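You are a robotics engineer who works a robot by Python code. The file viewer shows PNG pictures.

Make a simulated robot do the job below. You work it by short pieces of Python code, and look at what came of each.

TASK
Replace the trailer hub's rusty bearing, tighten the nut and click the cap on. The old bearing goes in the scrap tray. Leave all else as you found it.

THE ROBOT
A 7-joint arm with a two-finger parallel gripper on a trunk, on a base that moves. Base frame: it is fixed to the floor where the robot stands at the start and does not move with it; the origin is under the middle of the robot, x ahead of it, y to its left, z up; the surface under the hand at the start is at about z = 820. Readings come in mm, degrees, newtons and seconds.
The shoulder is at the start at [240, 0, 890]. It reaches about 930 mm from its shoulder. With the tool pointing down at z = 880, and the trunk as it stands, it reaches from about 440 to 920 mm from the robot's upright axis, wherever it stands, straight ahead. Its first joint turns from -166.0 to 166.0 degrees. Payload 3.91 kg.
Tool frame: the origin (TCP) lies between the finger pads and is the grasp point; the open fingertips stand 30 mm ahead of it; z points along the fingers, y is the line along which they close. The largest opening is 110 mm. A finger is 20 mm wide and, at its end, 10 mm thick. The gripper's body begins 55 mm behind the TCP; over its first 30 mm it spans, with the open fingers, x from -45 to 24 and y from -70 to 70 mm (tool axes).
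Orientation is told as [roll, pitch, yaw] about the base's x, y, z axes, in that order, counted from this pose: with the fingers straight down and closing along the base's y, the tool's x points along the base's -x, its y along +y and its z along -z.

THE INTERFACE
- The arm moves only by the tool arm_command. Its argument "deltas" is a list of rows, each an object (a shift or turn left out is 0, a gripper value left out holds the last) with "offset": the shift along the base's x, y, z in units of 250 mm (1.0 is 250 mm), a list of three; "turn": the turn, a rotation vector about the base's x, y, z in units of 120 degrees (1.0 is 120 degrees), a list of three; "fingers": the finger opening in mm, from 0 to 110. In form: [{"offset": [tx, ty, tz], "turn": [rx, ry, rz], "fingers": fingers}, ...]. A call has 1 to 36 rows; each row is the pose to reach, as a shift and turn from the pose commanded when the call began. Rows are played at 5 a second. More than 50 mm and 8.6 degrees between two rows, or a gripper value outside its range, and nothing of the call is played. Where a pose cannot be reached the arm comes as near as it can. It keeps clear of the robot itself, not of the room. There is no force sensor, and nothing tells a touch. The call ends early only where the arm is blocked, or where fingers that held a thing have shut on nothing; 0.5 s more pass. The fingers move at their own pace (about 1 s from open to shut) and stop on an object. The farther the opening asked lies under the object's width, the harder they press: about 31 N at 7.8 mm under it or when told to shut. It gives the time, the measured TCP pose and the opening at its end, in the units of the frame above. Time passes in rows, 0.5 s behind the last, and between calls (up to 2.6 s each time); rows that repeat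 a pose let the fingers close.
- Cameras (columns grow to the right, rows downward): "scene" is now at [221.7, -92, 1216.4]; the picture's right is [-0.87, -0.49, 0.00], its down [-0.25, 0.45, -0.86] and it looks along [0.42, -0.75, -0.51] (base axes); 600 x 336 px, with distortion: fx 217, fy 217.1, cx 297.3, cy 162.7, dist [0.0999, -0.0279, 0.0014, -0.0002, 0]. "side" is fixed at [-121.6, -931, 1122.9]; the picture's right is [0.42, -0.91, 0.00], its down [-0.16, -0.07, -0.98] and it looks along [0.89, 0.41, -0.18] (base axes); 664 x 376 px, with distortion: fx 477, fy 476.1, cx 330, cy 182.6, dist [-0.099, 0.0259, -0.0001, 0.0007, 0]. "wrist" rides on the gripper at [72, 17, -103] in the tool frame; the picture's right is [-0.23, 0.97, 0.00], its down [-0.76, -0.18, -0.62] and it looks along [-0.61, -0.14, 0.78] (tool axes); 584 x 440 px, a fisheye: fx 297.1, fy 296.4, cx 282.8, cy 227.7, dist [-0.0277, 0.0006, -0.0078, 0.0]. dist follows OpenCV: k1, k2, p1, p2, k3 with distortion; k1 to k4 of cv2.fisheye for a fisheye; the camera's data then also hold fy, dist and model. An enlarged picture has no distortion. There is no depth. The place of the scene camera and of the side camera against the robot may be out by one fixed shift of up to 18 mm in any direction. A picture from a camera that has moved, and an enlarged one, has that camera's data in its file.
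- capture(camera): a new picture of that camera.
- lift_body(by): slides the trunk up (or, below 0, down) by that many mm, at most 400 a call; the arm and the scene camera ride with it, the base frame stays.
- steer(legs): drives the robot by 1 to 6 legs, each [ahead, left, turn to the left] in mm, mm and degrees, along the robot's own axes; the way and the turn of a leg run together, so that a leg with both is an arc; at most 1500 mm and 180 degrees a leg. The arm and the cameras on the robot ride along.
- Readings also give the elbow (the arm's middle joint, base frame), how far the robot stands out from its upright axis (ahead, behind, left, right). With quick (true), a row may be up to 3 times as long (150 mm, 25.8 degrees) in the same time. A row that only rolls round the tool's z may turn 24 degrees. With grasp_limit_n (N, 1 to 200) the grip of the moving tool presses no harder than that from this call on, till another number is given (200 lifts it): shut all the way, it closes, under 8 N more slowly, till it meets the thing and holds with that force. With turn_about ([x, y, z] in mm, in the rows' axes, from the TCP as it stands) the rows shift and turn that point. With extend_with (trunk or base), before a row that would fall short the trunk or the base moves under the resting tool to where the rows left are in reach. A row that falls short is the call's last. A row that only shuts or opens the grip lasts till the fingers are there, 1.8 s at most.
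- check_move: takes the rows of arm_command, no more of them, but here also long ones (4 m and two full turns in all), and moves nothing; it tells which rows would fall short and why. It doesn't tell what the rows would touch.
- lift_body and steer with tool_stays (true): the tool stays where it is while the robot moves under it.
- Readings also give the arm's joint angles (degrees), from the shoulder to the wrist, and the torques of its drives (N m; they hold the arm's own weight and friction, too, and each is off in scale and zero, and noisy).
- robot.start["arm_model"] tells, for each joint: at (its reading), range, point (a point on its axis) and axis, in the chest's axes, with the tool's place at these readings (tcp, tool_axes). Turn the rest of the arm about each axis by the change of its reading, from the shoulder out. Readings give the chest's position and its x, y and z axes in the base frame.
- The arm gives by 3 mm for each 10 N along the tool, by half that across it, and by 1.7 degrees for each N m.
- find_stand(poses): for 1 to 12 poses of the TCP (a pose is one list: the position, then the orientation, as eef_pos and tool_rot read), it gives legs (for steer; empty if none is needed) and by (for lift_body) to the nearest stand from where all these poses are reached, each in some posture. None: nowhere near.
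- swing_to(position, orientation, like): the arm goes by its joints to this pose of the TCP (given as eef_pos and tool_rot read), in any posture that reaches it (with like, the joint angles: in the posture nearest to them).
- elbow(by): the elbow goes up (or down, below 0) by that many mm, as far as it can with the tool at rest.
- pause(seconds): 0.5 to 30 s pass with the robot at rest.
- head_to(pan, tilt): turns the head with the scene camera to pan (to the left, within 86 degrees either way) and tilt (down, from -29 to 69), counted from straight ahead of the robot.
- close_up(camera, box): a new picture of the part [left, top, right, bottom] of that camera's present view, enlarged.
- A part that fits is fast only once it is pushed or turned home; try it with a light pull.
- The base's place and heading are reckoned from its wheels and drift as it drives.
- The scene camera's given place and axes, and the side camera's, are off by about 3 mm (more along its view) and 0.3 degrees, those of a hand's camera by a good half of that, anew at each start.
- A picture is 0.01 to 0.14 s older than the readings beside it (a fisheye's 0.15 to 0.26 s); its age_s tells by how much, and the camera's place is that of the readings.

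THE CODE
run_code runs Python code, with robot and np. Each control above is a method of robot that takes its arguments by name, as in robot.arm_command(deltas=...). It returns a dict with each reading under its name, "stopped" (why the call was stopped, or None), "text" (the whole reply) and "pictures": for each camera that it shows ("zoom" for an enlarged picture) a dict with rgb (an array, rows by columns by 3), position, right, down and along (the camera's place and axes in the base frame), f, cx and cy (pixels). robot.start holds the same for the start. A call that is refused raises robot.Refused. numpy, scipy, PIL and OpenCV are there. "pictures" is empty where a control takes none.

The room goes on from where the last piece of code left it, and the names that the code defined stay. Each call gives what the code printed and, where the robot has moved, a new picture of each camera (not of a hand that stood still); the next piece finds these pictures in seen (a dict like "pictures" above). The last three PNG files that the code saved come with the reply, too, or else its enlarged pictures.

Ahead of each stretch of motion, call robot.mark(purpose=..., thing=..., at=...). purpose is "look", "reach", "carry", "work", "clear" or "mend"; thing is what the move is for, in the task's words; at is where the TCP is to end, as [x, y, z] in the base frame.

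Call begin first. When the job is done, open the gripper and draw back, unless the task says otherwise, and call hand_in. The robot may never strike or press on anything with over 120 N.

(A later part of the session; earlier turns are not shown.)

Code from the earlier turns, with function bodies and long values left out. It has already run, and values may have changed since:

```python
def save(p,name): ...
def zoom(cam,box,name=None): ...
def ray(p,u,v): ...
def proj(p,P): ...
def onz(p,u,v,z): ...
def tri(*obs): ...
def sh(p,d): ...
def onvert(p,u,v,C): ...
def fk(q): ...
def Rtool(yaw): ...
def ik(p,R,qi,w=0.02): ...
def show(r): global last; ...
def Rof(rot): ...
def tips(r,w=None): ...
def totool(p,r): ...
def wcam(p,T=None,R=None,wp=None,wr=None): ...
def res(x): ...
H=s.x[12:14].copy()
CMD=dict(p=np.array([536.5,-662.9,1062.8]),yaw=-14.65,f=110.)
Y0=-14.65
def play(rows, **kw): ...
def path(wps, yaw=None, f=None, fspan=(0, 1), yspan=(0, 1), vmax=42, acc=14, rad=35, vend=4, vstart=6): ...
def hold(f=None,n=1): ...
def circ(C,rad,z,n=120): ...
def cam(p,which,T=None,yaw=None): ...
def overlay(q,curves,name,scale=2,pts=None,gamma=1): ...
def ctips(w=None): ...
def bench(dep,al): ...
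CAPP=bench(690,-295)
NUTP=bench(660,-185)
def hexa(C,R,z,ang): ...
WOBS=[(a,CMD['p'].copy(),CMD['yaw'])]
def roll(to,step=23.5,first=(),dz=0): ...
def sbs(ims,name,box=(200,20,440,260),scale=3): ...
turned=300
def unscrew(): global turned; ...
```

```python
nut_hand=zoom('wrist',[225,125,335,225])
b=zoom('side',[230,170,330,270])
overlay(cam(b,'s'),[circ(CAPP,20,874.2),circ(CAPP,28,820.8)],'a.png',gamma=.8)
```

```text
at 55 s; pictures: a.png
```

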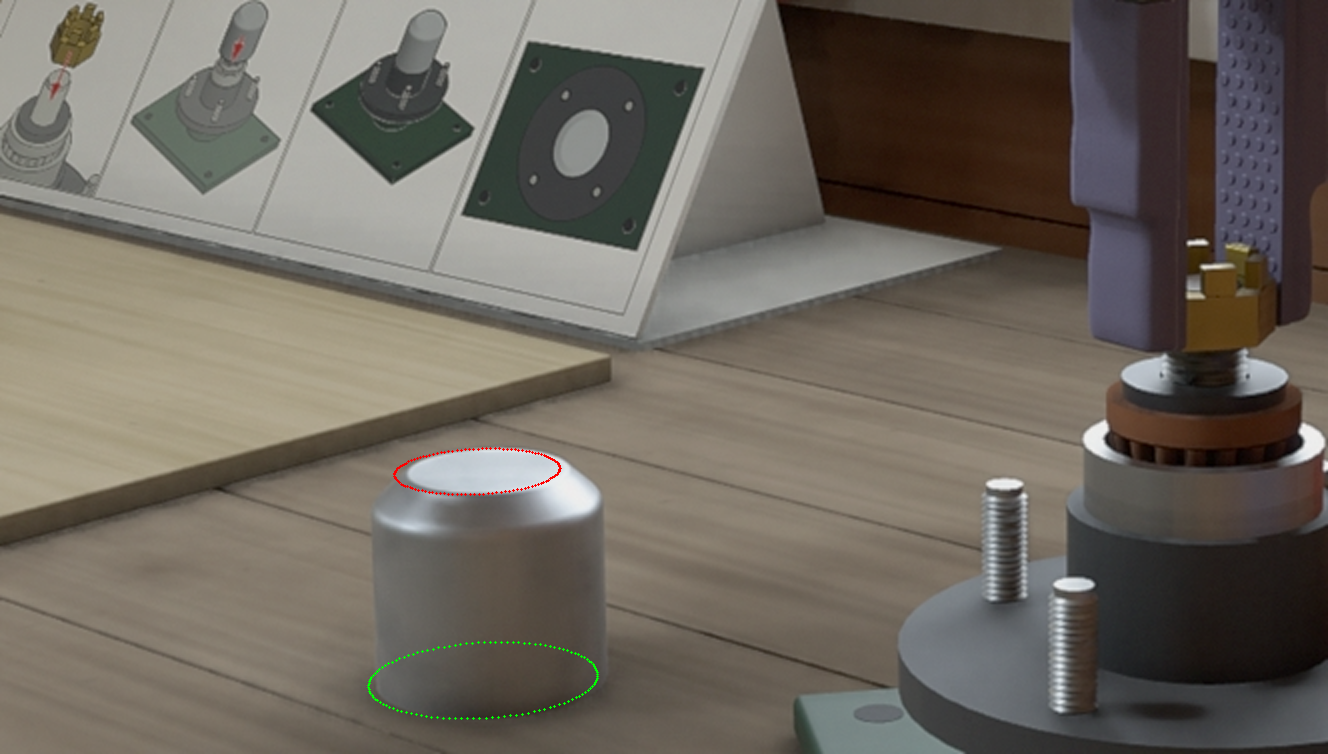

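```python
NUTZ=851.9; NUTY=205.; Y1=Y0+180
robot.mark(purpose='carry',thing='nut',at=[*NUTP,NUTZ])
r=play(path([[*H,1022],[*NUTP,975],[*NUTP,NUTZ]],yaw=NUTY,yspan=(.1,.8),rad=28,vstart=3,vend=1.5))
assert not r['stopped'] and r['width']>25
a=zoom('wrist',[225,125,335,225],'c.png')
robot.mark(purpose='clear',thing='nut',at=[*NUTP,NUTZ])
r=play(hold(48))
robot.mark(purpose='reach',thing='washer',at=[*H,957])
r=play(path([[*NUTP,970],[*H,1022],[*H,957]],yaw=Y1,yspan=(.15,.8),rad=30,vend=1))
robot.pause(seconds=0.5)
a=zoom('wrist',[225,125,335,225]); b=zoom('side',[325,195,385,257])
cv_=[circ(H,7.5,949.5),circ(H,17.3,930),circ(H,20.2,926),circ(H,25,916)]
overlay(cam(a,'w'),cv_,'a.png',pts=ctips(),gamma=.8); overlay(cam(b,'s'),cv_,'b.png',pts=ctips(),gamma=.8)
WOBS.append((a,CMD['p'].copy(),CMD['yaw']))
```

```text
{'stopped': None, 'clock': 58.7, 'eef_pos': [590.1, -346.6, 851.8], 'tool_rot': [-0.1, -0.1, -155.1], 'width': 26.3, 'joint angles': [-81.0, 95.8, 86.9, 126.6, 83.4, 89.1, -85.2], 'joint torques': [-0.7, 17.08, -4.73, -0.05, -0.27, 0.1, 0.0]}
  rows 16 cmd [ 591.23 -346.53  851.9 ] 205.0 meas-cmd [-1.13 -0.07 -0.1 ] -0.1
{'stopped': None, 'clock': 59.5, 'eef_pos': [590.1, -346.6, 851.7], 'tool_rot': [-0.1, -0.1, -155.1], 'width': 48.1, 'joint angles': [-81.0, 95.8, 86.9, 126.6, 83.4, 89.1, -85.2], 'joint torques': [-0.26, 17.18, -4.6, -0.31, -0.2, 0.11, 0.0]}
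  rows 1 cmd [ 591.23 -346.53  851.9 ] 205.0 meas-cmd [-1.13 -0.07 -0.2 ] -0.1
{'stopped': None, 'clock': 63.2, 'eef_pos': [554.2, -667.9, 956.8], 'tool_rot': [0.1, -0.3, 165.3], 'width': 48.1, 'joint angles': [-30.2, 107.8, 81.6, 107.3, 70.3, 92.4, -78.9], 'joint torques': [-0.28, 18.77, -4.96, -1.47, -0.05, 0.14, -0.03]}
  rows 16 cmd [ 555.57 -666.62  957.  ] 165.4 meas-cmd [-1.37 -1.28 -0.2 ] -0.05
at 64 s; pictures: scene, wrist, side, c.png, a.png, b.png
```

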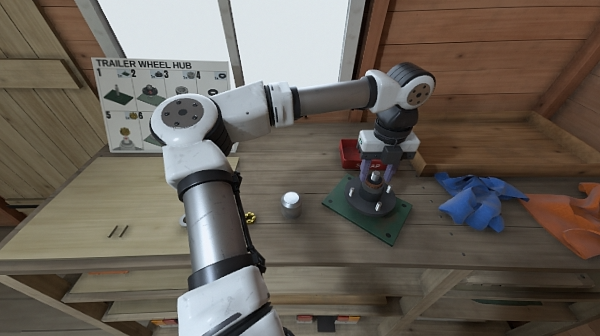

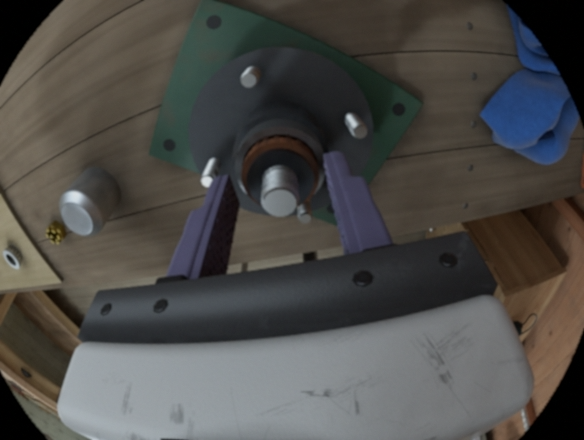

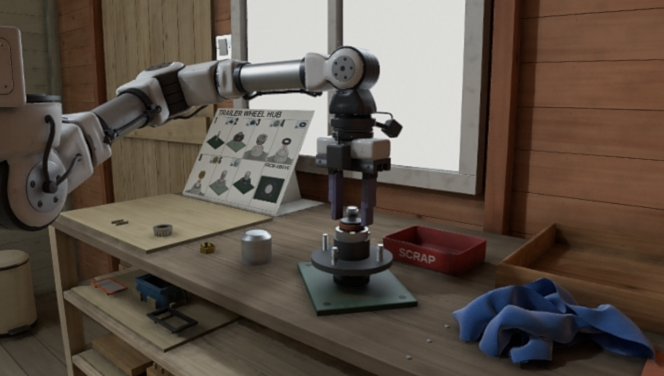

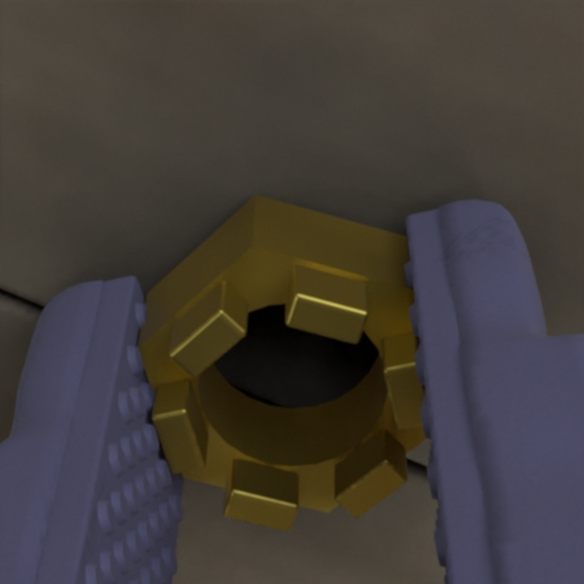

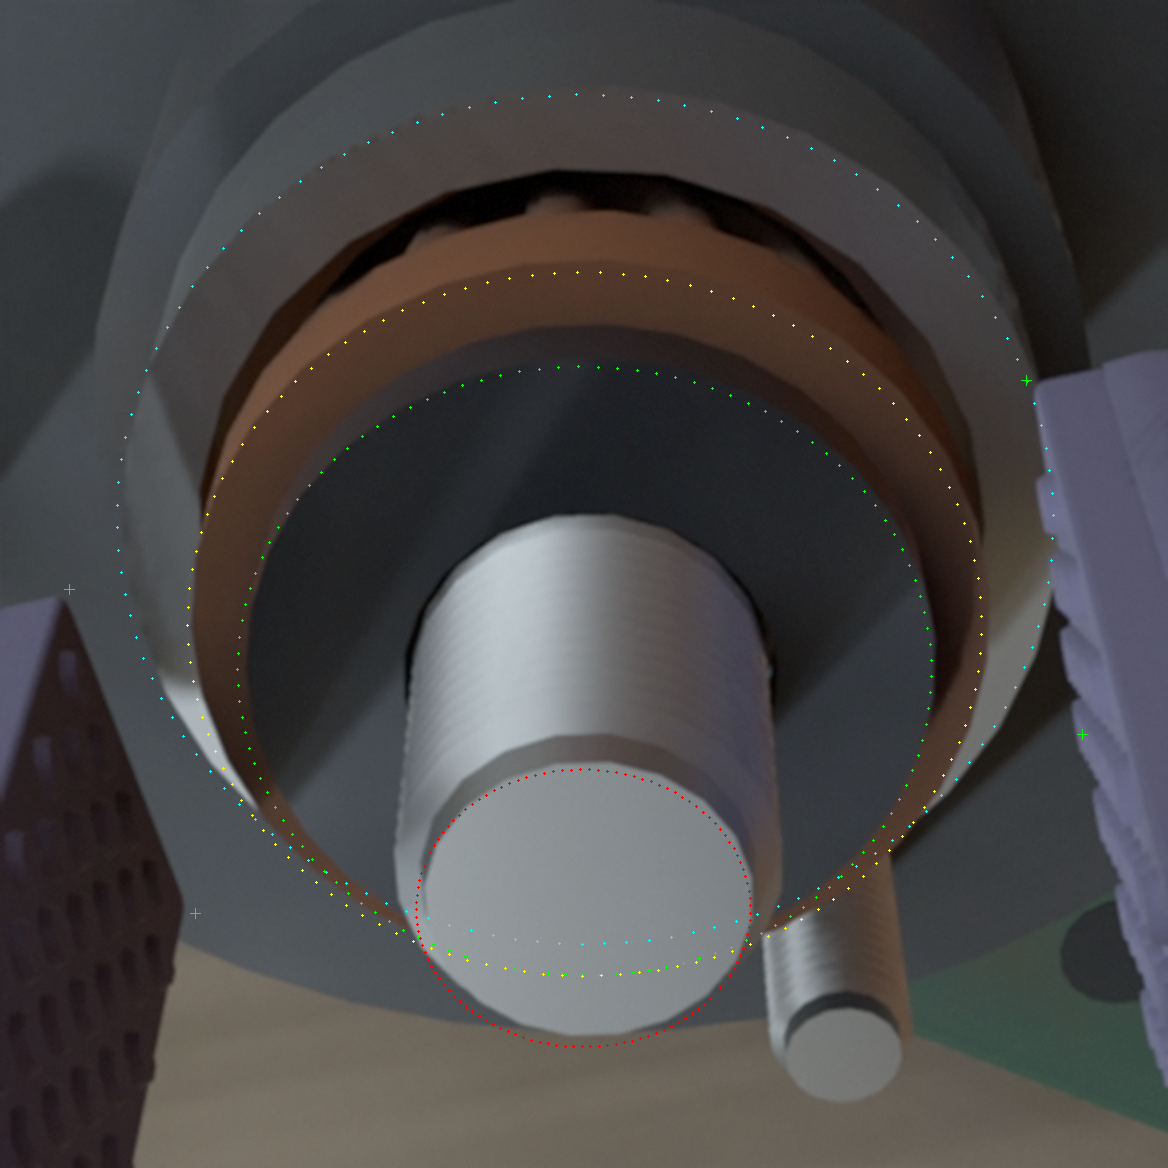

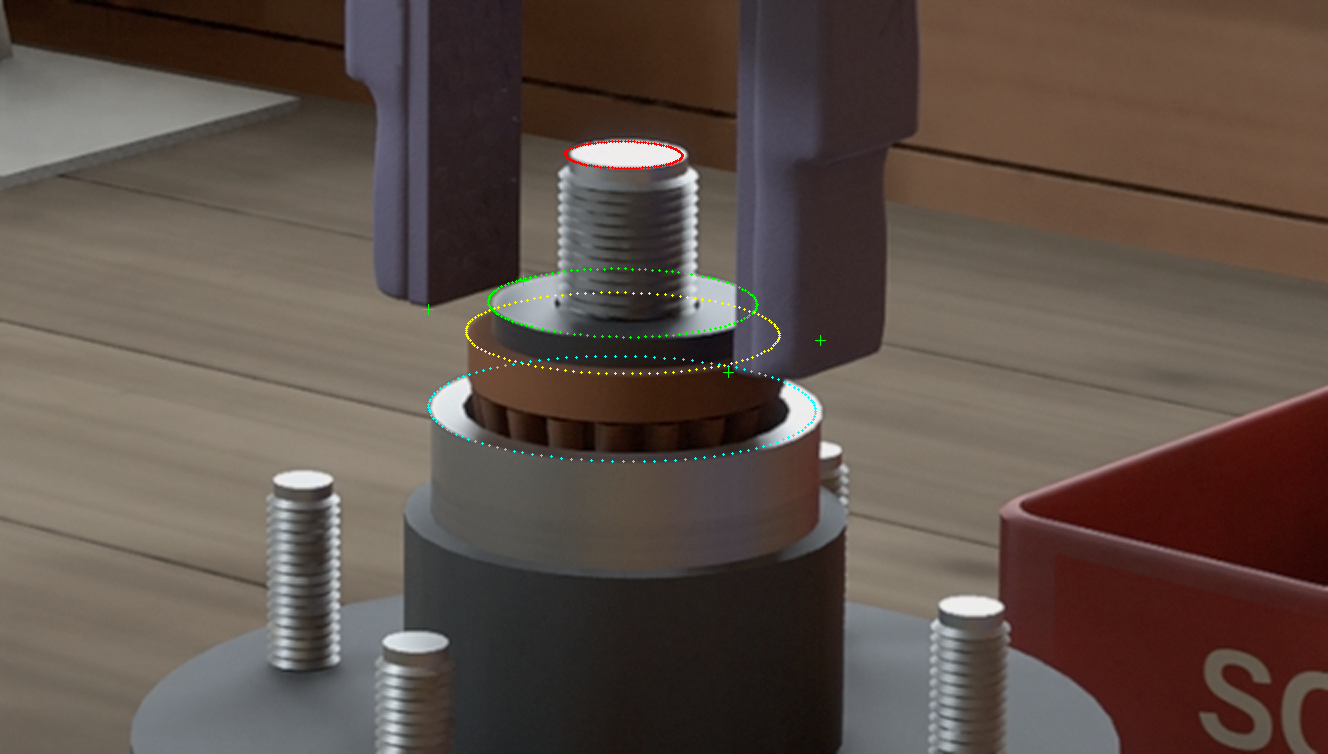

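```python
c=zoom('scene',[95,215,145,247],'c.png'); b=zoom('side',[100,200,190,250],'b.png')
q=cam(c,'c')
RL=np.array([[623.28,-54.53,836.7],[651.75,-60.78,836.7],[629.47,-31.47,836.7],[658.15,-37.5,836.7]])
overlay(q,[],'c.png',pts=RL); overlay(cam(b,'s'),[circ([618.5,-203],20.3,848.3)],'b.png',pts=RL)
```

```text
at 64 s; pictures: c.png, b.png
```

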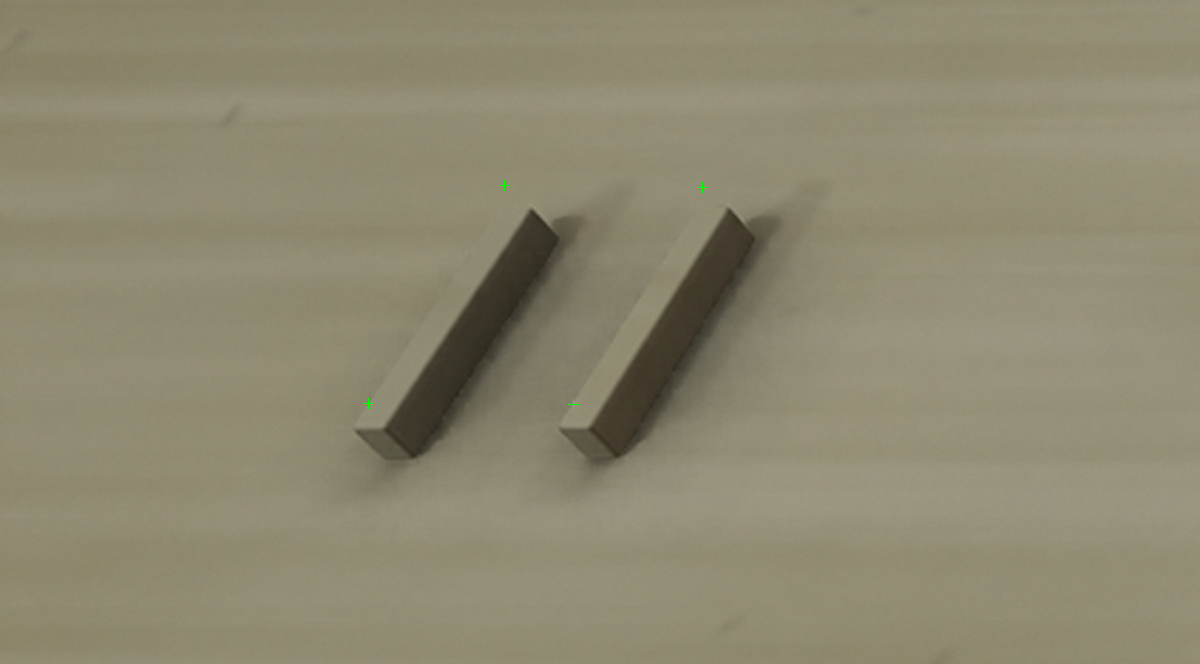

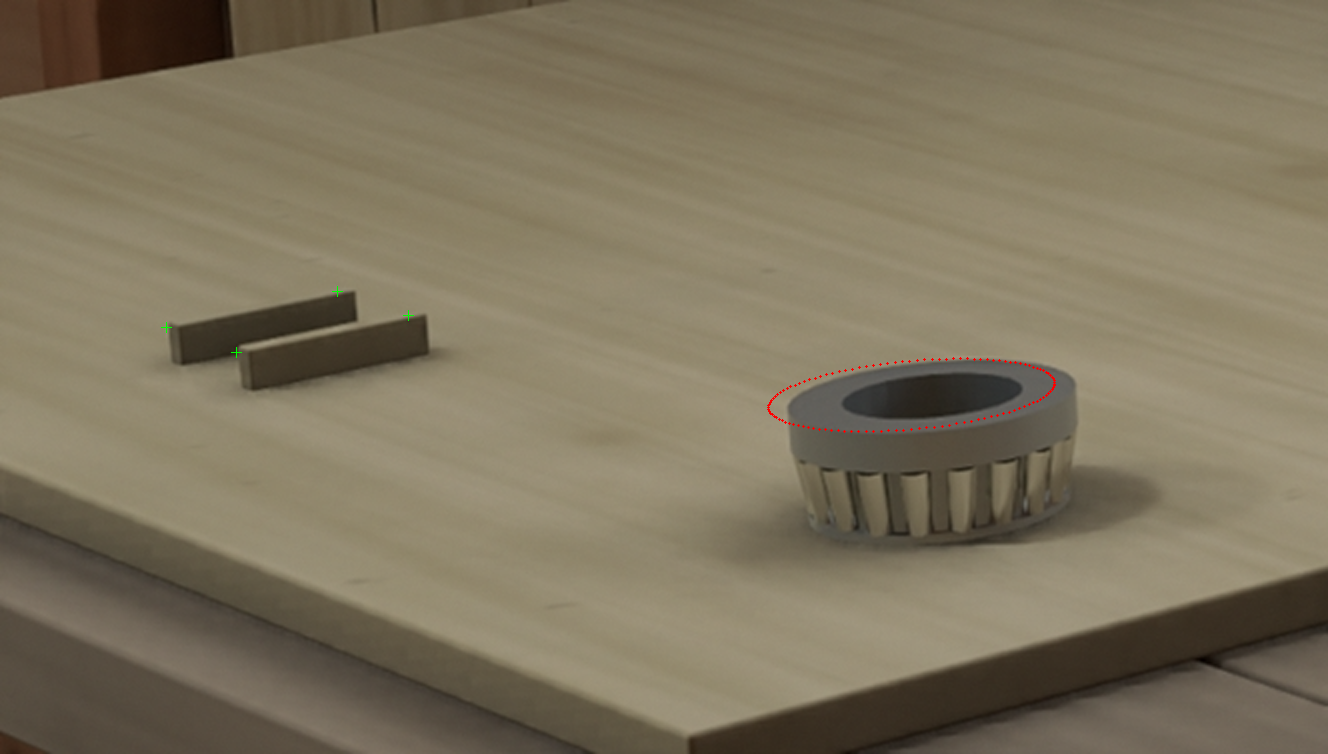

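```python
H=np.array([555.75,-666.92]); WZ=956.2
RC=np.mean([onz(cam(c,'c'),u/2,v/2,836) for u,v in[(370,429),(517,209),(575,428),(714,207)]],0); print(RC)
RAIL=np.array([639.5,-47.5])
robot.mark(purpose='reach',thing='washer',at=[*H,WZ])
r=play([(*H,WZ,Y1,None),(*H,WZ,Y1,0)])
washer_hand=zoom('wrist',[225,125,335,225],'c.png')
assert 31<r['width']<36
robot.mark(purpose='carry',thing='washer',at=[*RAIL,867])
up=[(*H,WZ+dz,Y1,None) for dz in(3,9,17,27)]
def chain(pre,*args,**kw):
    sv=dict(CMD); CMD['p']=np.array(pre[-1][:3],float); CMD['yaw']=pre[-1][3]
    rows=path(*args,**kw); CMD.update(sv); return pre+rows
r=play(chain(up,[[*H,1018],[*RAIL,935],[*RAIL,878]],rad=30,vstart=12,vend=1))
robot.pause(seconds=0.5)
a=zoom('wrist',[215,105,345,225]); b=zoom('side',[85,190,175,240])
overlay(cam(a,'w'),[circ(RAIL,17.2,878-WZ+929.5)],'a.png',pts=RL,gamma=.8); overlay(cam(b,'s'),[],'b.png',pts=ctips(),gamma=.8)
```

```text
[637.32 -47.54 836.  ]
{'stopped': None, 'clock': 68.9, 'eef_pos': [555.2, -667.5, 957.1], 'tool_rot': [-0.3, -0.2, 165.4], 'width': 33.8, 'joint angles': [-30.1, 107.9, 81.8, 107.3, 70.3, 92.5, -78.9], 'joint torques': [0.7, 18.16, -4.77, -1.1, -0.42, -0.68, 0.03]}
  rows 2 cmd [ 555.75 -666.92  956.2 ] 165.3 meas-cmd [-0.55 -0.58  0.9 ] 0.05
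{'stopped': None, 'clock': 74.9, 'eef_pos': [639.5, -48.2, 878.3], 'tool_rot': [-0.2, 0.0, 165.3], 'width': 32.8, 'joint angles': [-98.4, 95.7, 86.1, 94.8, 84.1, 93.4, 3.3], 'joint torques': [-0.73, 21.87, -5.35, 0.21, -0.16, 0.08, -0.02]}
  rows 24 cmd [639.5 -47.5 878. ] 165.4 meas-cmd [ 0.  -0.7  0.3] -0.05
at 75 s; pictures: scene, wrist, side, c.png, a.png, b.png
```

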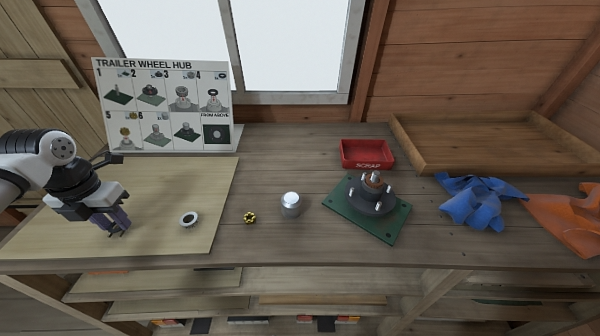

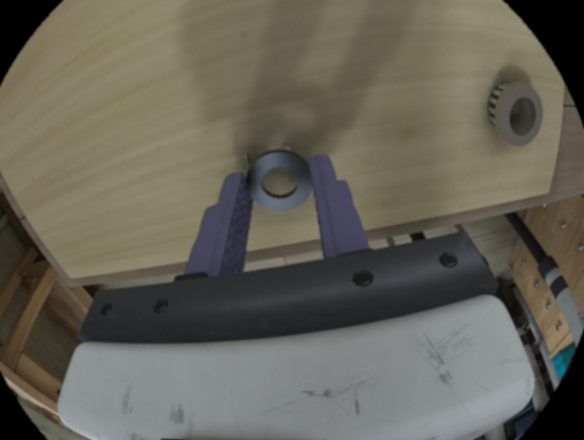

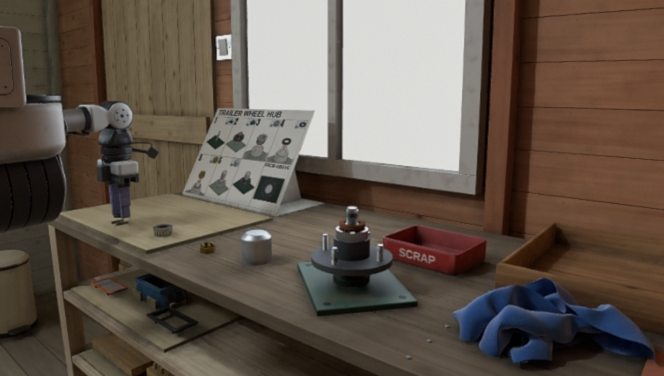

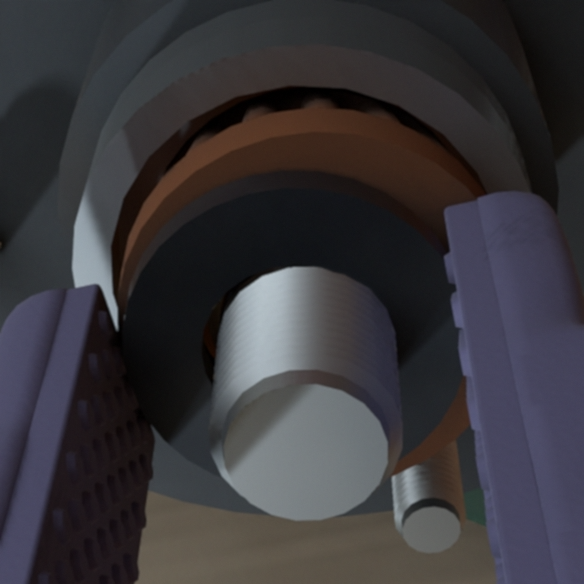

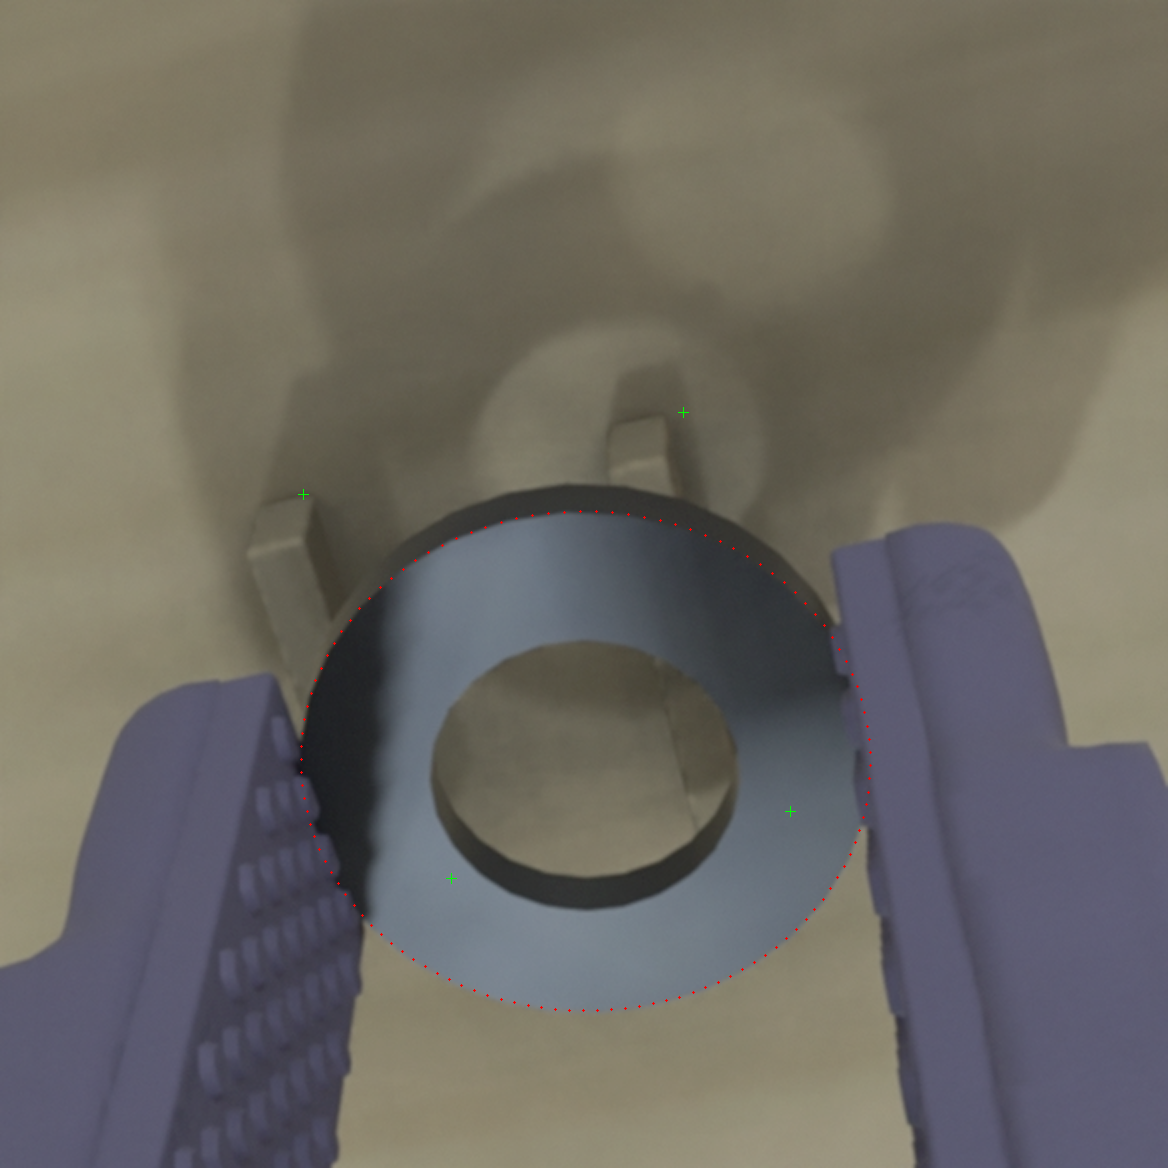

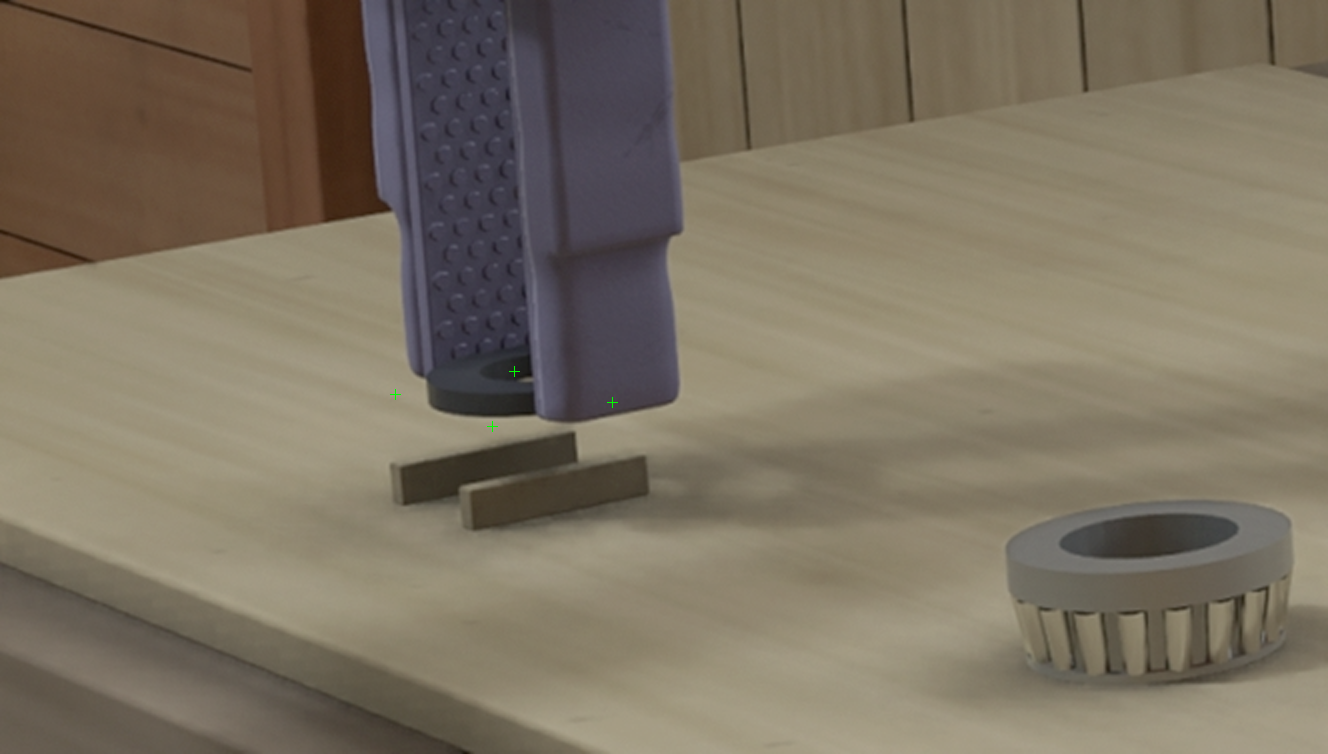

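```python
washer_hand=a
qs=cam(b,'s'); qw=cam(a,'w')
print(proj(qs,[*RAIL,878-WZ+929.5])*2)
ring=proj(qs,circ(RAIL,17.2,878-WZ+925.5))*2; print(ring[:,0].min(),ring[:,1].max())
du,dv=428-ring[:,0].min(),415-ring[:,1].max(); print(du,dv)
E1=tri((qw,277/2,547/2),(qs,(571-du)/2,(432-dv)/2)); E2=tri((qw,640/2,464/2),(qs,(642-du)/2,(456-dv)/2)); print(E1,E2)
dirn=np.array([np.cos(np.radians(-14.5)),np.sin(np.radians(-14.5))])
print((E1[0]+E2[0])[:2]/2-15*dirn)
a2=zoom('wrist',[475,65,555,160],'a.png'); c2=zoom('scene',[170,205,210,233],'c.png'); b2=zoom('side',[325,195,385,257],'b.png')
qa2=cam(a2,'w')
```

```text
[[501.13 377.97]]
387.506294941963 428.2762858748637
40.493705058036994 -13.276285874863675
(array([655.42, -33.74, 834.71]), [0.3, 0.3]) (array([649.41, -56.76, 834.6 ]), [0.3, 0.3])
[637.9 -41.5]
at 75 s; pictures: a.png, c.png, b.png
```

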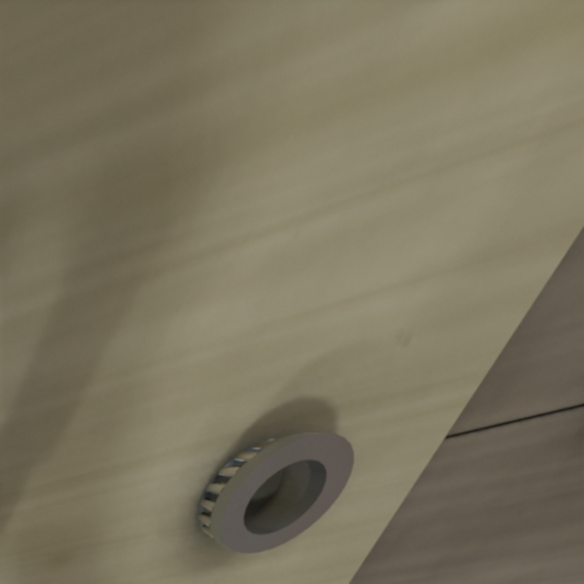

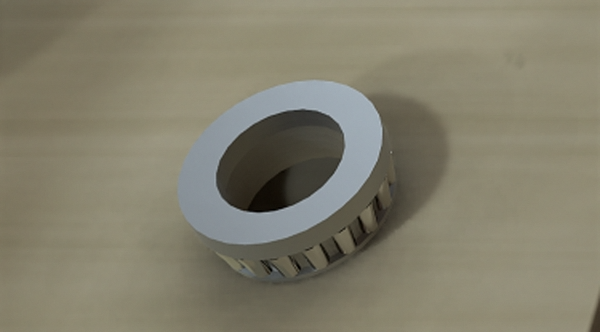

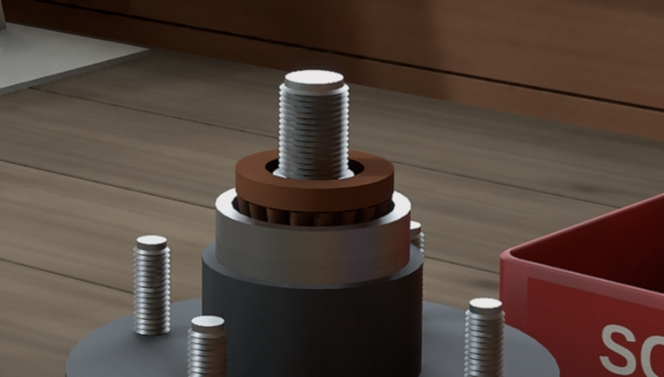

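```python
NB,e=tri((qa2,286,496),(qs,(1149-32)/2,(536+10)/2)); print(NB,e, onz(cam(c2,'c'),281,160,846.5))
RAIL=np.array([637.9,-41.5]); RAILZ=865.2; BZ=949.0
r=play(path([[RAIL[0],RAIL[1],871],[*RAIL,RAILZ]],vstart=3,acc=4,vend=1,rad=4))
robot.mark(purpose='clear',thing='washer',at=[*RAIL,RAILZ])
r=play(hold(54))
a=zoom('wrist',[215,105,345,225],'c.png')
robot.mark(purpose='reach',thing='old bearing',at=[*H,BZ])
r=play(path([[*RAIL,935],[*H,1022],[*H,BZ]],rad=30,vend=1))
robot.pause(seconds=0.5)
a=zoom('wrist',[215,115,345,235]); b=zoom('side',[325,195,385,257])
cv_=[circ(H,7.5,949),circ(H,12.9,925.5),circ(H,20.2,925.5),circ(H,25,915.5)]
overlay(cam(a,'w'),cv_,'a.png',pts=ctips(),gamma=.8); overlay(cam(b,'s'),cv_,'b.png',pts=ctips(),gamma=.8)
WOBS.append((a,CMD['p'].copy(),CMD['yaw']))
```

```text
[ 618.36 -200.44  846.18] [0.1, 0.1] [ 617.41 -205.64  846.5 ]
{'stopped': None, 'clock': 76.4, 'eef_pos': [638.6, -42.1, 865.3], 'tool_rot': [-0.2, -0.1, 165.3], 'width': 32.8, 'joint angles': [-98.8, 94.8, 87.1, 94.5, 85.1, 92.6, 4.2], 'joint torques': [-0.57, 21.25, -4.72, -0.03, -0.05, 0.03, 0.01]}
  rows 4 cmd [637.9 -41.5 865.2] 165.4 meas-cmd [ 0.7 -0.6  0.1] -0.05
{'stopped': None, 'clock': 77.2, 'eef_pos': [638.1, -42.5, 865.4], 'tool_rot': [-0.2, -0.1, 165.3], 'width': 53.7, 'joint angles': [-98.9, 94.7, 87.2, 94.5, 85.2, 92.5, 4.2], 'joint torques': [-0.49, 22.1, -5.41, 0.2, -0.21, 0.04, 0.01]}
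  rows 1 cmd [637.9 -41.5 865.2] 165.4 meas-cmd [ 0.2 -1.   0.2] -0.05
{'stopped': None, 'clock': 82.0, 'eef_pos': [554.9, -669.1, 949.8], 'tool_rot': [-0.2, 0.0, 165.3], 'width': 53.7, 'joint angles': [-30.2, 108.0, 82.8, 107.9, 70.7, 91.2, -79.0], 'joint torques': [-0.56, 18.04, -4.92, -1.16, -0.11, 0.01, 0.0]}
  rows 22 cmd [ 555.75 -666.92  949.  ] 165.4 meas-cmd [-0.85 -2.18  0.8 ] -0.05
at 83 s; pictures: scene, wrist, side, c.png, a.png, b.png
```

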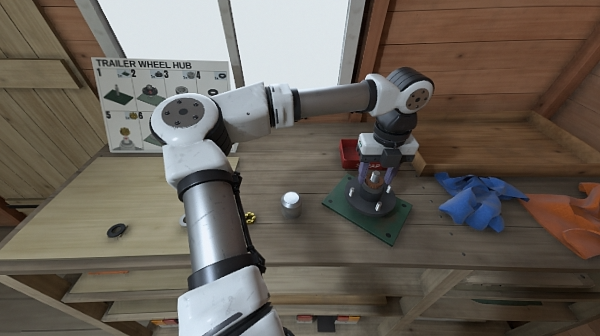

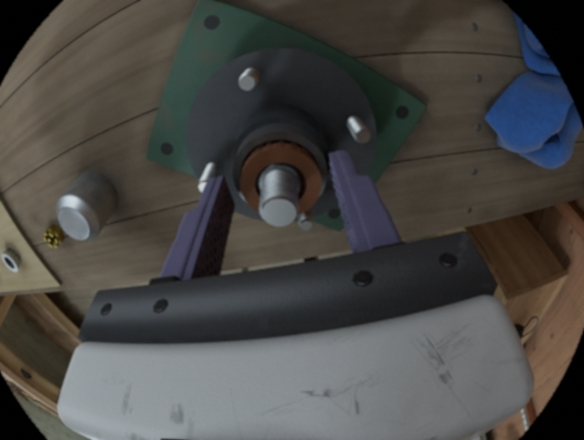

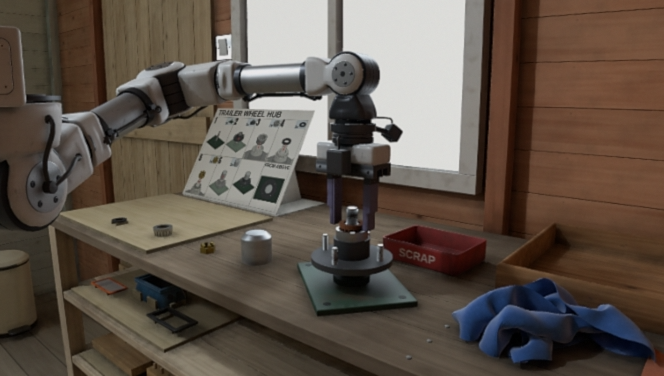

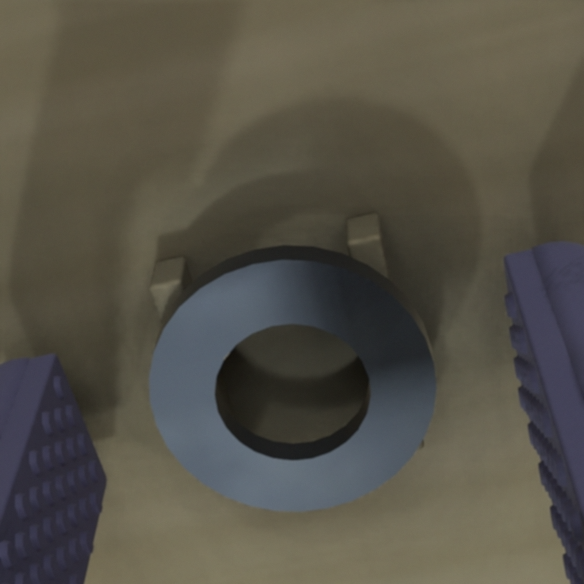

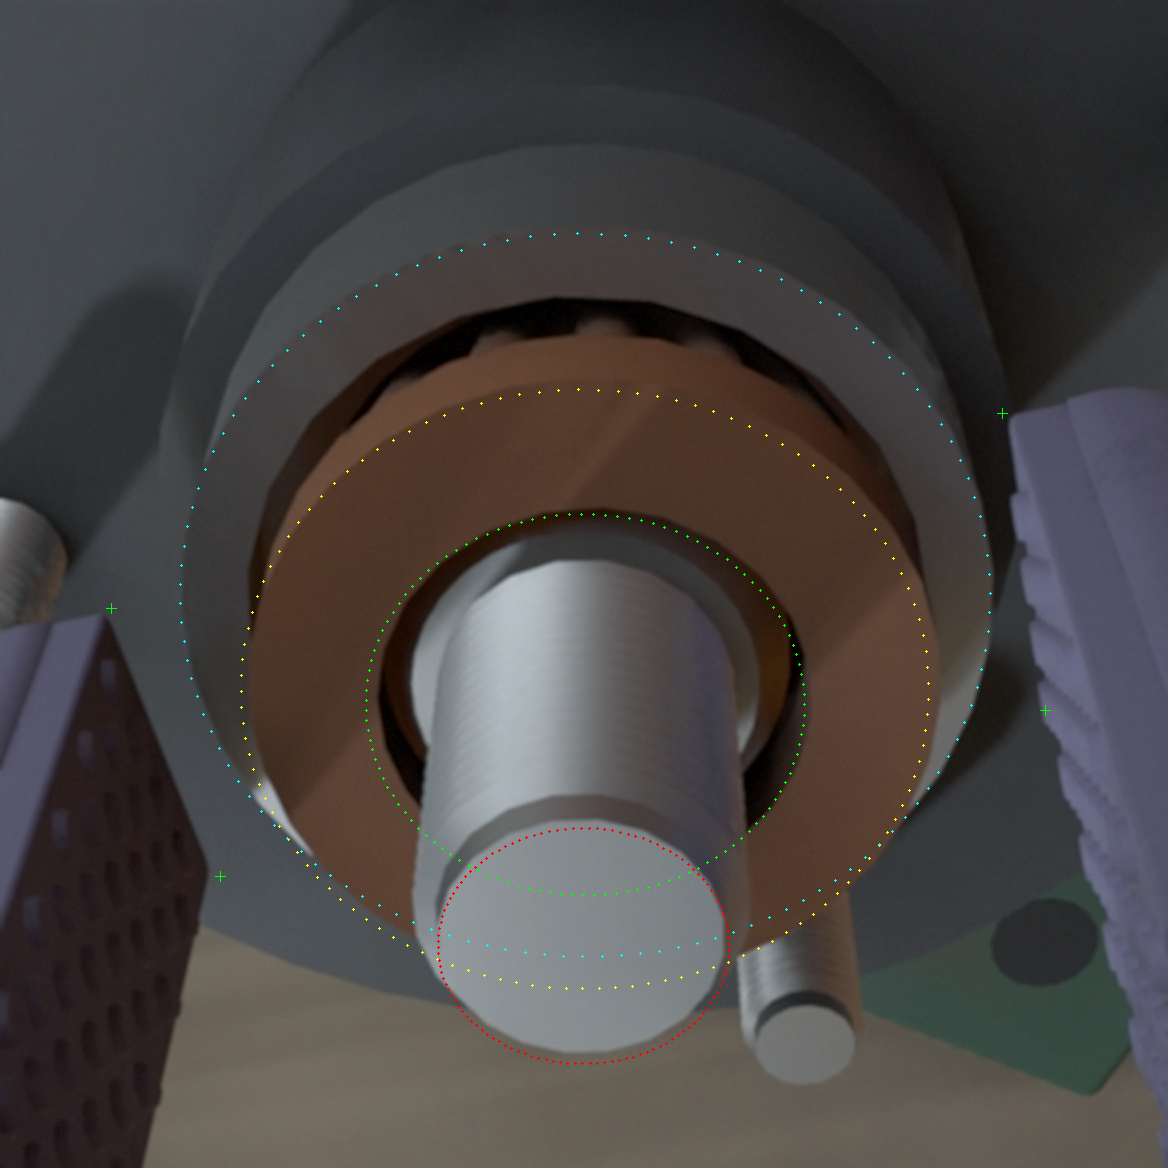

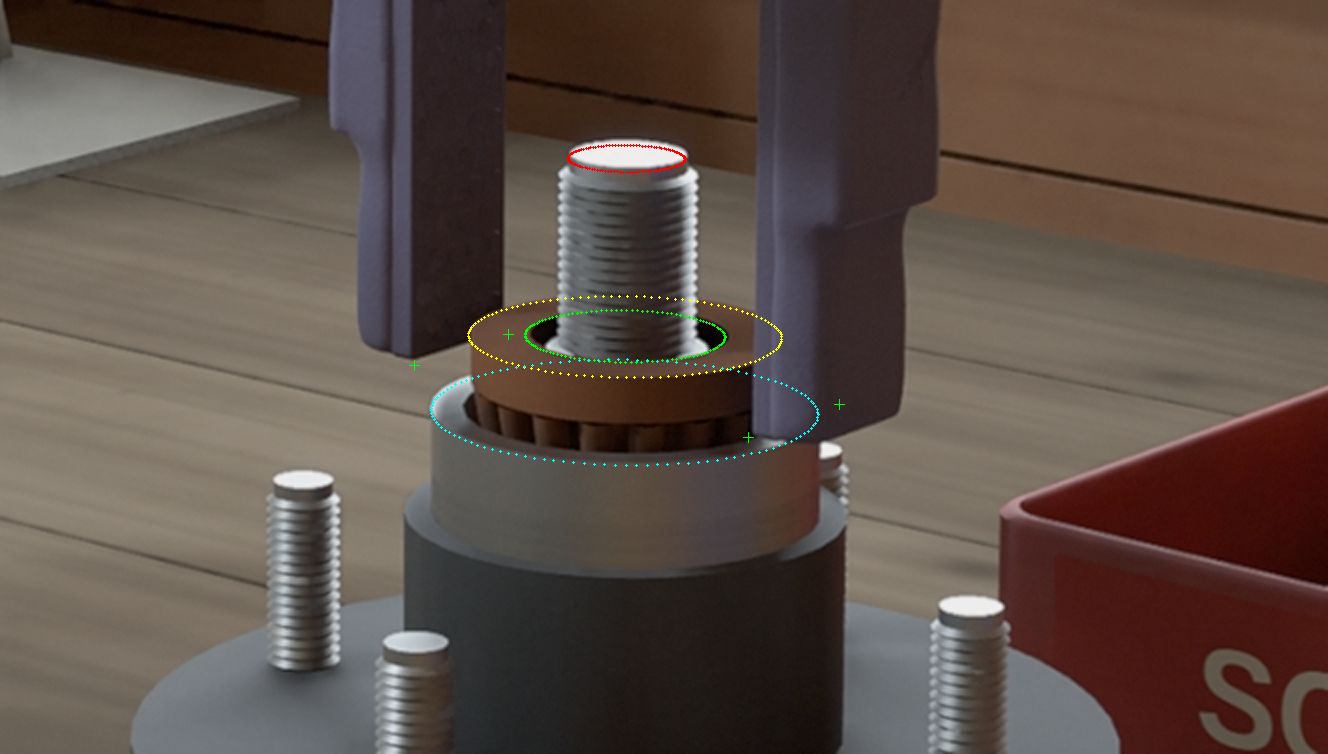

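```python
TC=np.array([onz(cam(seen['scene'],'c'),u,v,860) for u,v in[(341,139),(385,139.5),(395,161),(343,160)]]); print(TC,TC.mean(0))
oldb_s=b2
robot.mark(purpose='work',thing='old bearing',at=[*H,BZ+24])
r=play(hold(0)+[(*H,BZ+dz,Y1,None) for dz in(2,6,11,17,24)])
a=zoom('wrist',[215,115,345,235],'a.png'); b=zoom('side',[325,195,385,257],'b.png'); oldb_hand=a
```

```text
[[ 818.62 -701.08  860.  ]
 [ 775.33 -848.62  860.  ]
 [ 664.89 -816.21  860.  ]
 [ 710.42 -661.66  860.  ]] [ 742.32 -756.89  860.  ]
{'stopped': None, 'clock': 84.5, 'eef_pos': [554.9, -668.5, 971.8], 'tool_rot': [-0.2, 0.0, 165.3], 'width': 39.4, 'joint angles': [-30.2, 109.7, 80.7, 106.4, 68.5, 93.0, -78.4], 'joint torques': [-0.3, 18.28, -4.76, -1.73, -0.17, 0.17, 0.03]}
  rows 6 cmd [ 555.75 -666.92  973.  ] 165.3 meas-cmd [-0.85 -1.58 -1.2 ] -0.05
at 85 s; pictures: scene, wrist, side, a.png, b.png
```

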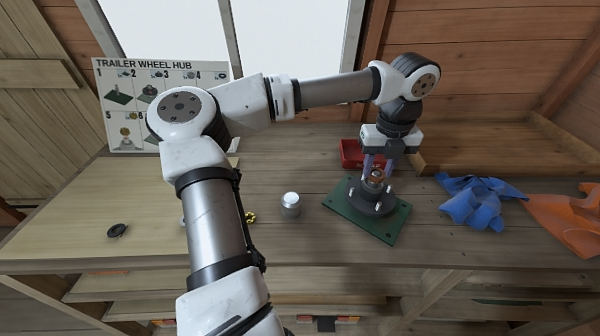

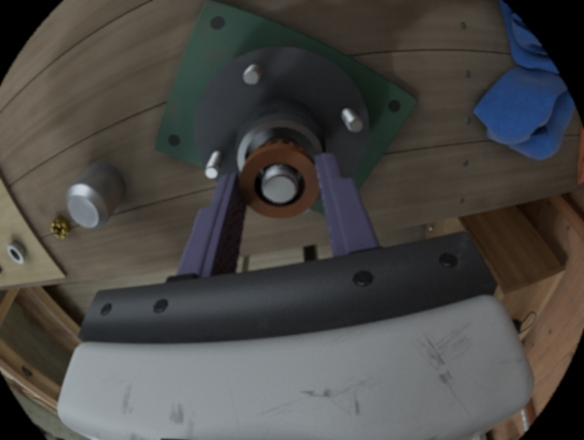

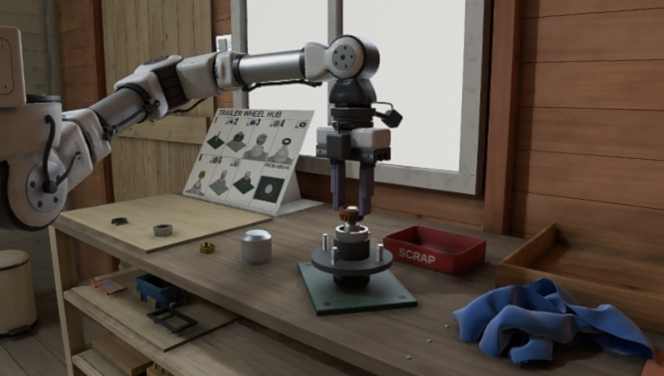

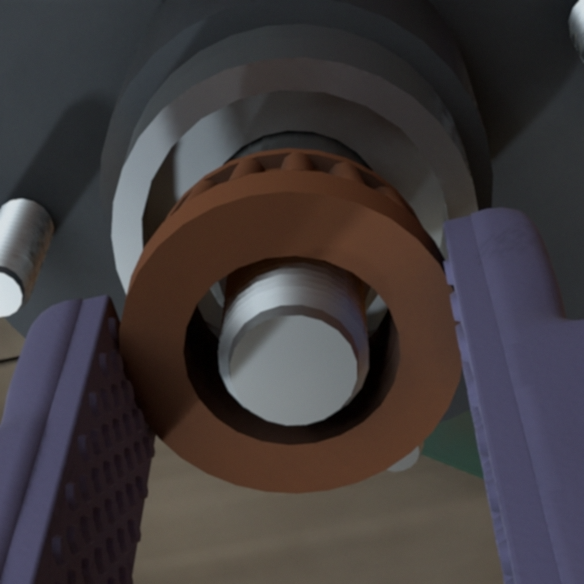

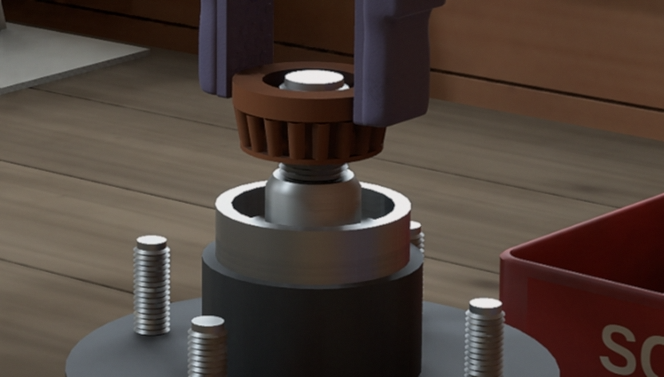

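```python
TR=np.array([740.,-755.])
robot.mark(purpose='carry',thing='old bearing',at=[*TR,865])
r=play(path([[*H,1030],[*TR,975],[*TR,865]],rad=26,vstart=8,vend=1.5))
assert not r['stopped'] and r['width']>38
robot.mark(purpose='clear',thing='old bearing',at=[*TR,865])
r=play(hold(58))
a=zoom('wrist',[150,60,410,270],'c.png')
robot.mark(purpose='reach',thing='new bearing',at=[*NB[:2],869.7])
r=play(path([[*TR,965],[*NB[:2],945],[*NB[:2],882]],rad=40,vend=1))
robot.pause(seconds=0.5)
a=zoom('wrist',[215,105,345,225]); b=zoom('side',[120,195,210,245])
cv_=[circ(NB,12.7,846.2),circ(NB,20.2,846.2)]
overlay(cam(a,'w'),cv_,'a.png',pts=ctips(),gamma=.8); overlay(cam(b,'s'),cv_,'b.png',pts=ctips(),gamma=.8)
```

```text
{'stopped': None, 'clock': 87.2, 'eef_pos': [739.2, -754.6, 864.8], 'tool_rot': [-0.1, 0.0, 165.3], 'width': 39.4, 'joint angles': [-7.6, 98.0, 95.4, 58.7, 80.4, 89.6, -50.6], 'joint torques': [-0.1, 26.8, -3.7, -0.51, -0.22, 0.07, -0.02]}
  rows 12 cmd [ 740. -755.  865.] 165.4 meas-cmd [-0.8  0.4 -0.2] -0.05
{'stopped': None, 'clock': 88.2, 'eef_pos': [739.5, -756.1, 865.0], 'tool_rot': [-0.1, -0.1, 165.3], 'width': 58.7, 'joint angles': [-7.6, 97.9, 95.5, 58.7, 80.4, 89.5, -50.6], 'joint torques': [-0.52, 28.02, -3.94, -0.47, -0.17, 0.02, 0.0]}
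  rows 1 cmd [ 740. -755.  865.] 165.4 meas-cmd [-0.5 -1.1  0. ] -0.05
{'stopped': None, 'clock': 92.7, 'eef_pos': [618.0, -201.5, 881.4], 'tool_rot': [-0.1, -0.1, 165.3], 'width': 58.7, 'joint angles': [-93.9, 94.2, 82.5, 114.7, 83.0, 95.1, -21.3], 'joint torques': [-0.73, 18.85, -5.09, 0.01, -0.1, 0.02, 0.02]}
  rows 21 cmd [ 618.36 -200.44  882.  ] 165.4 meas-cmd [-0.36 -1.06 -0.6 ] -0.05
at 93 s; pictures: scene, wrist, side, c.png, a.png, b.png
```

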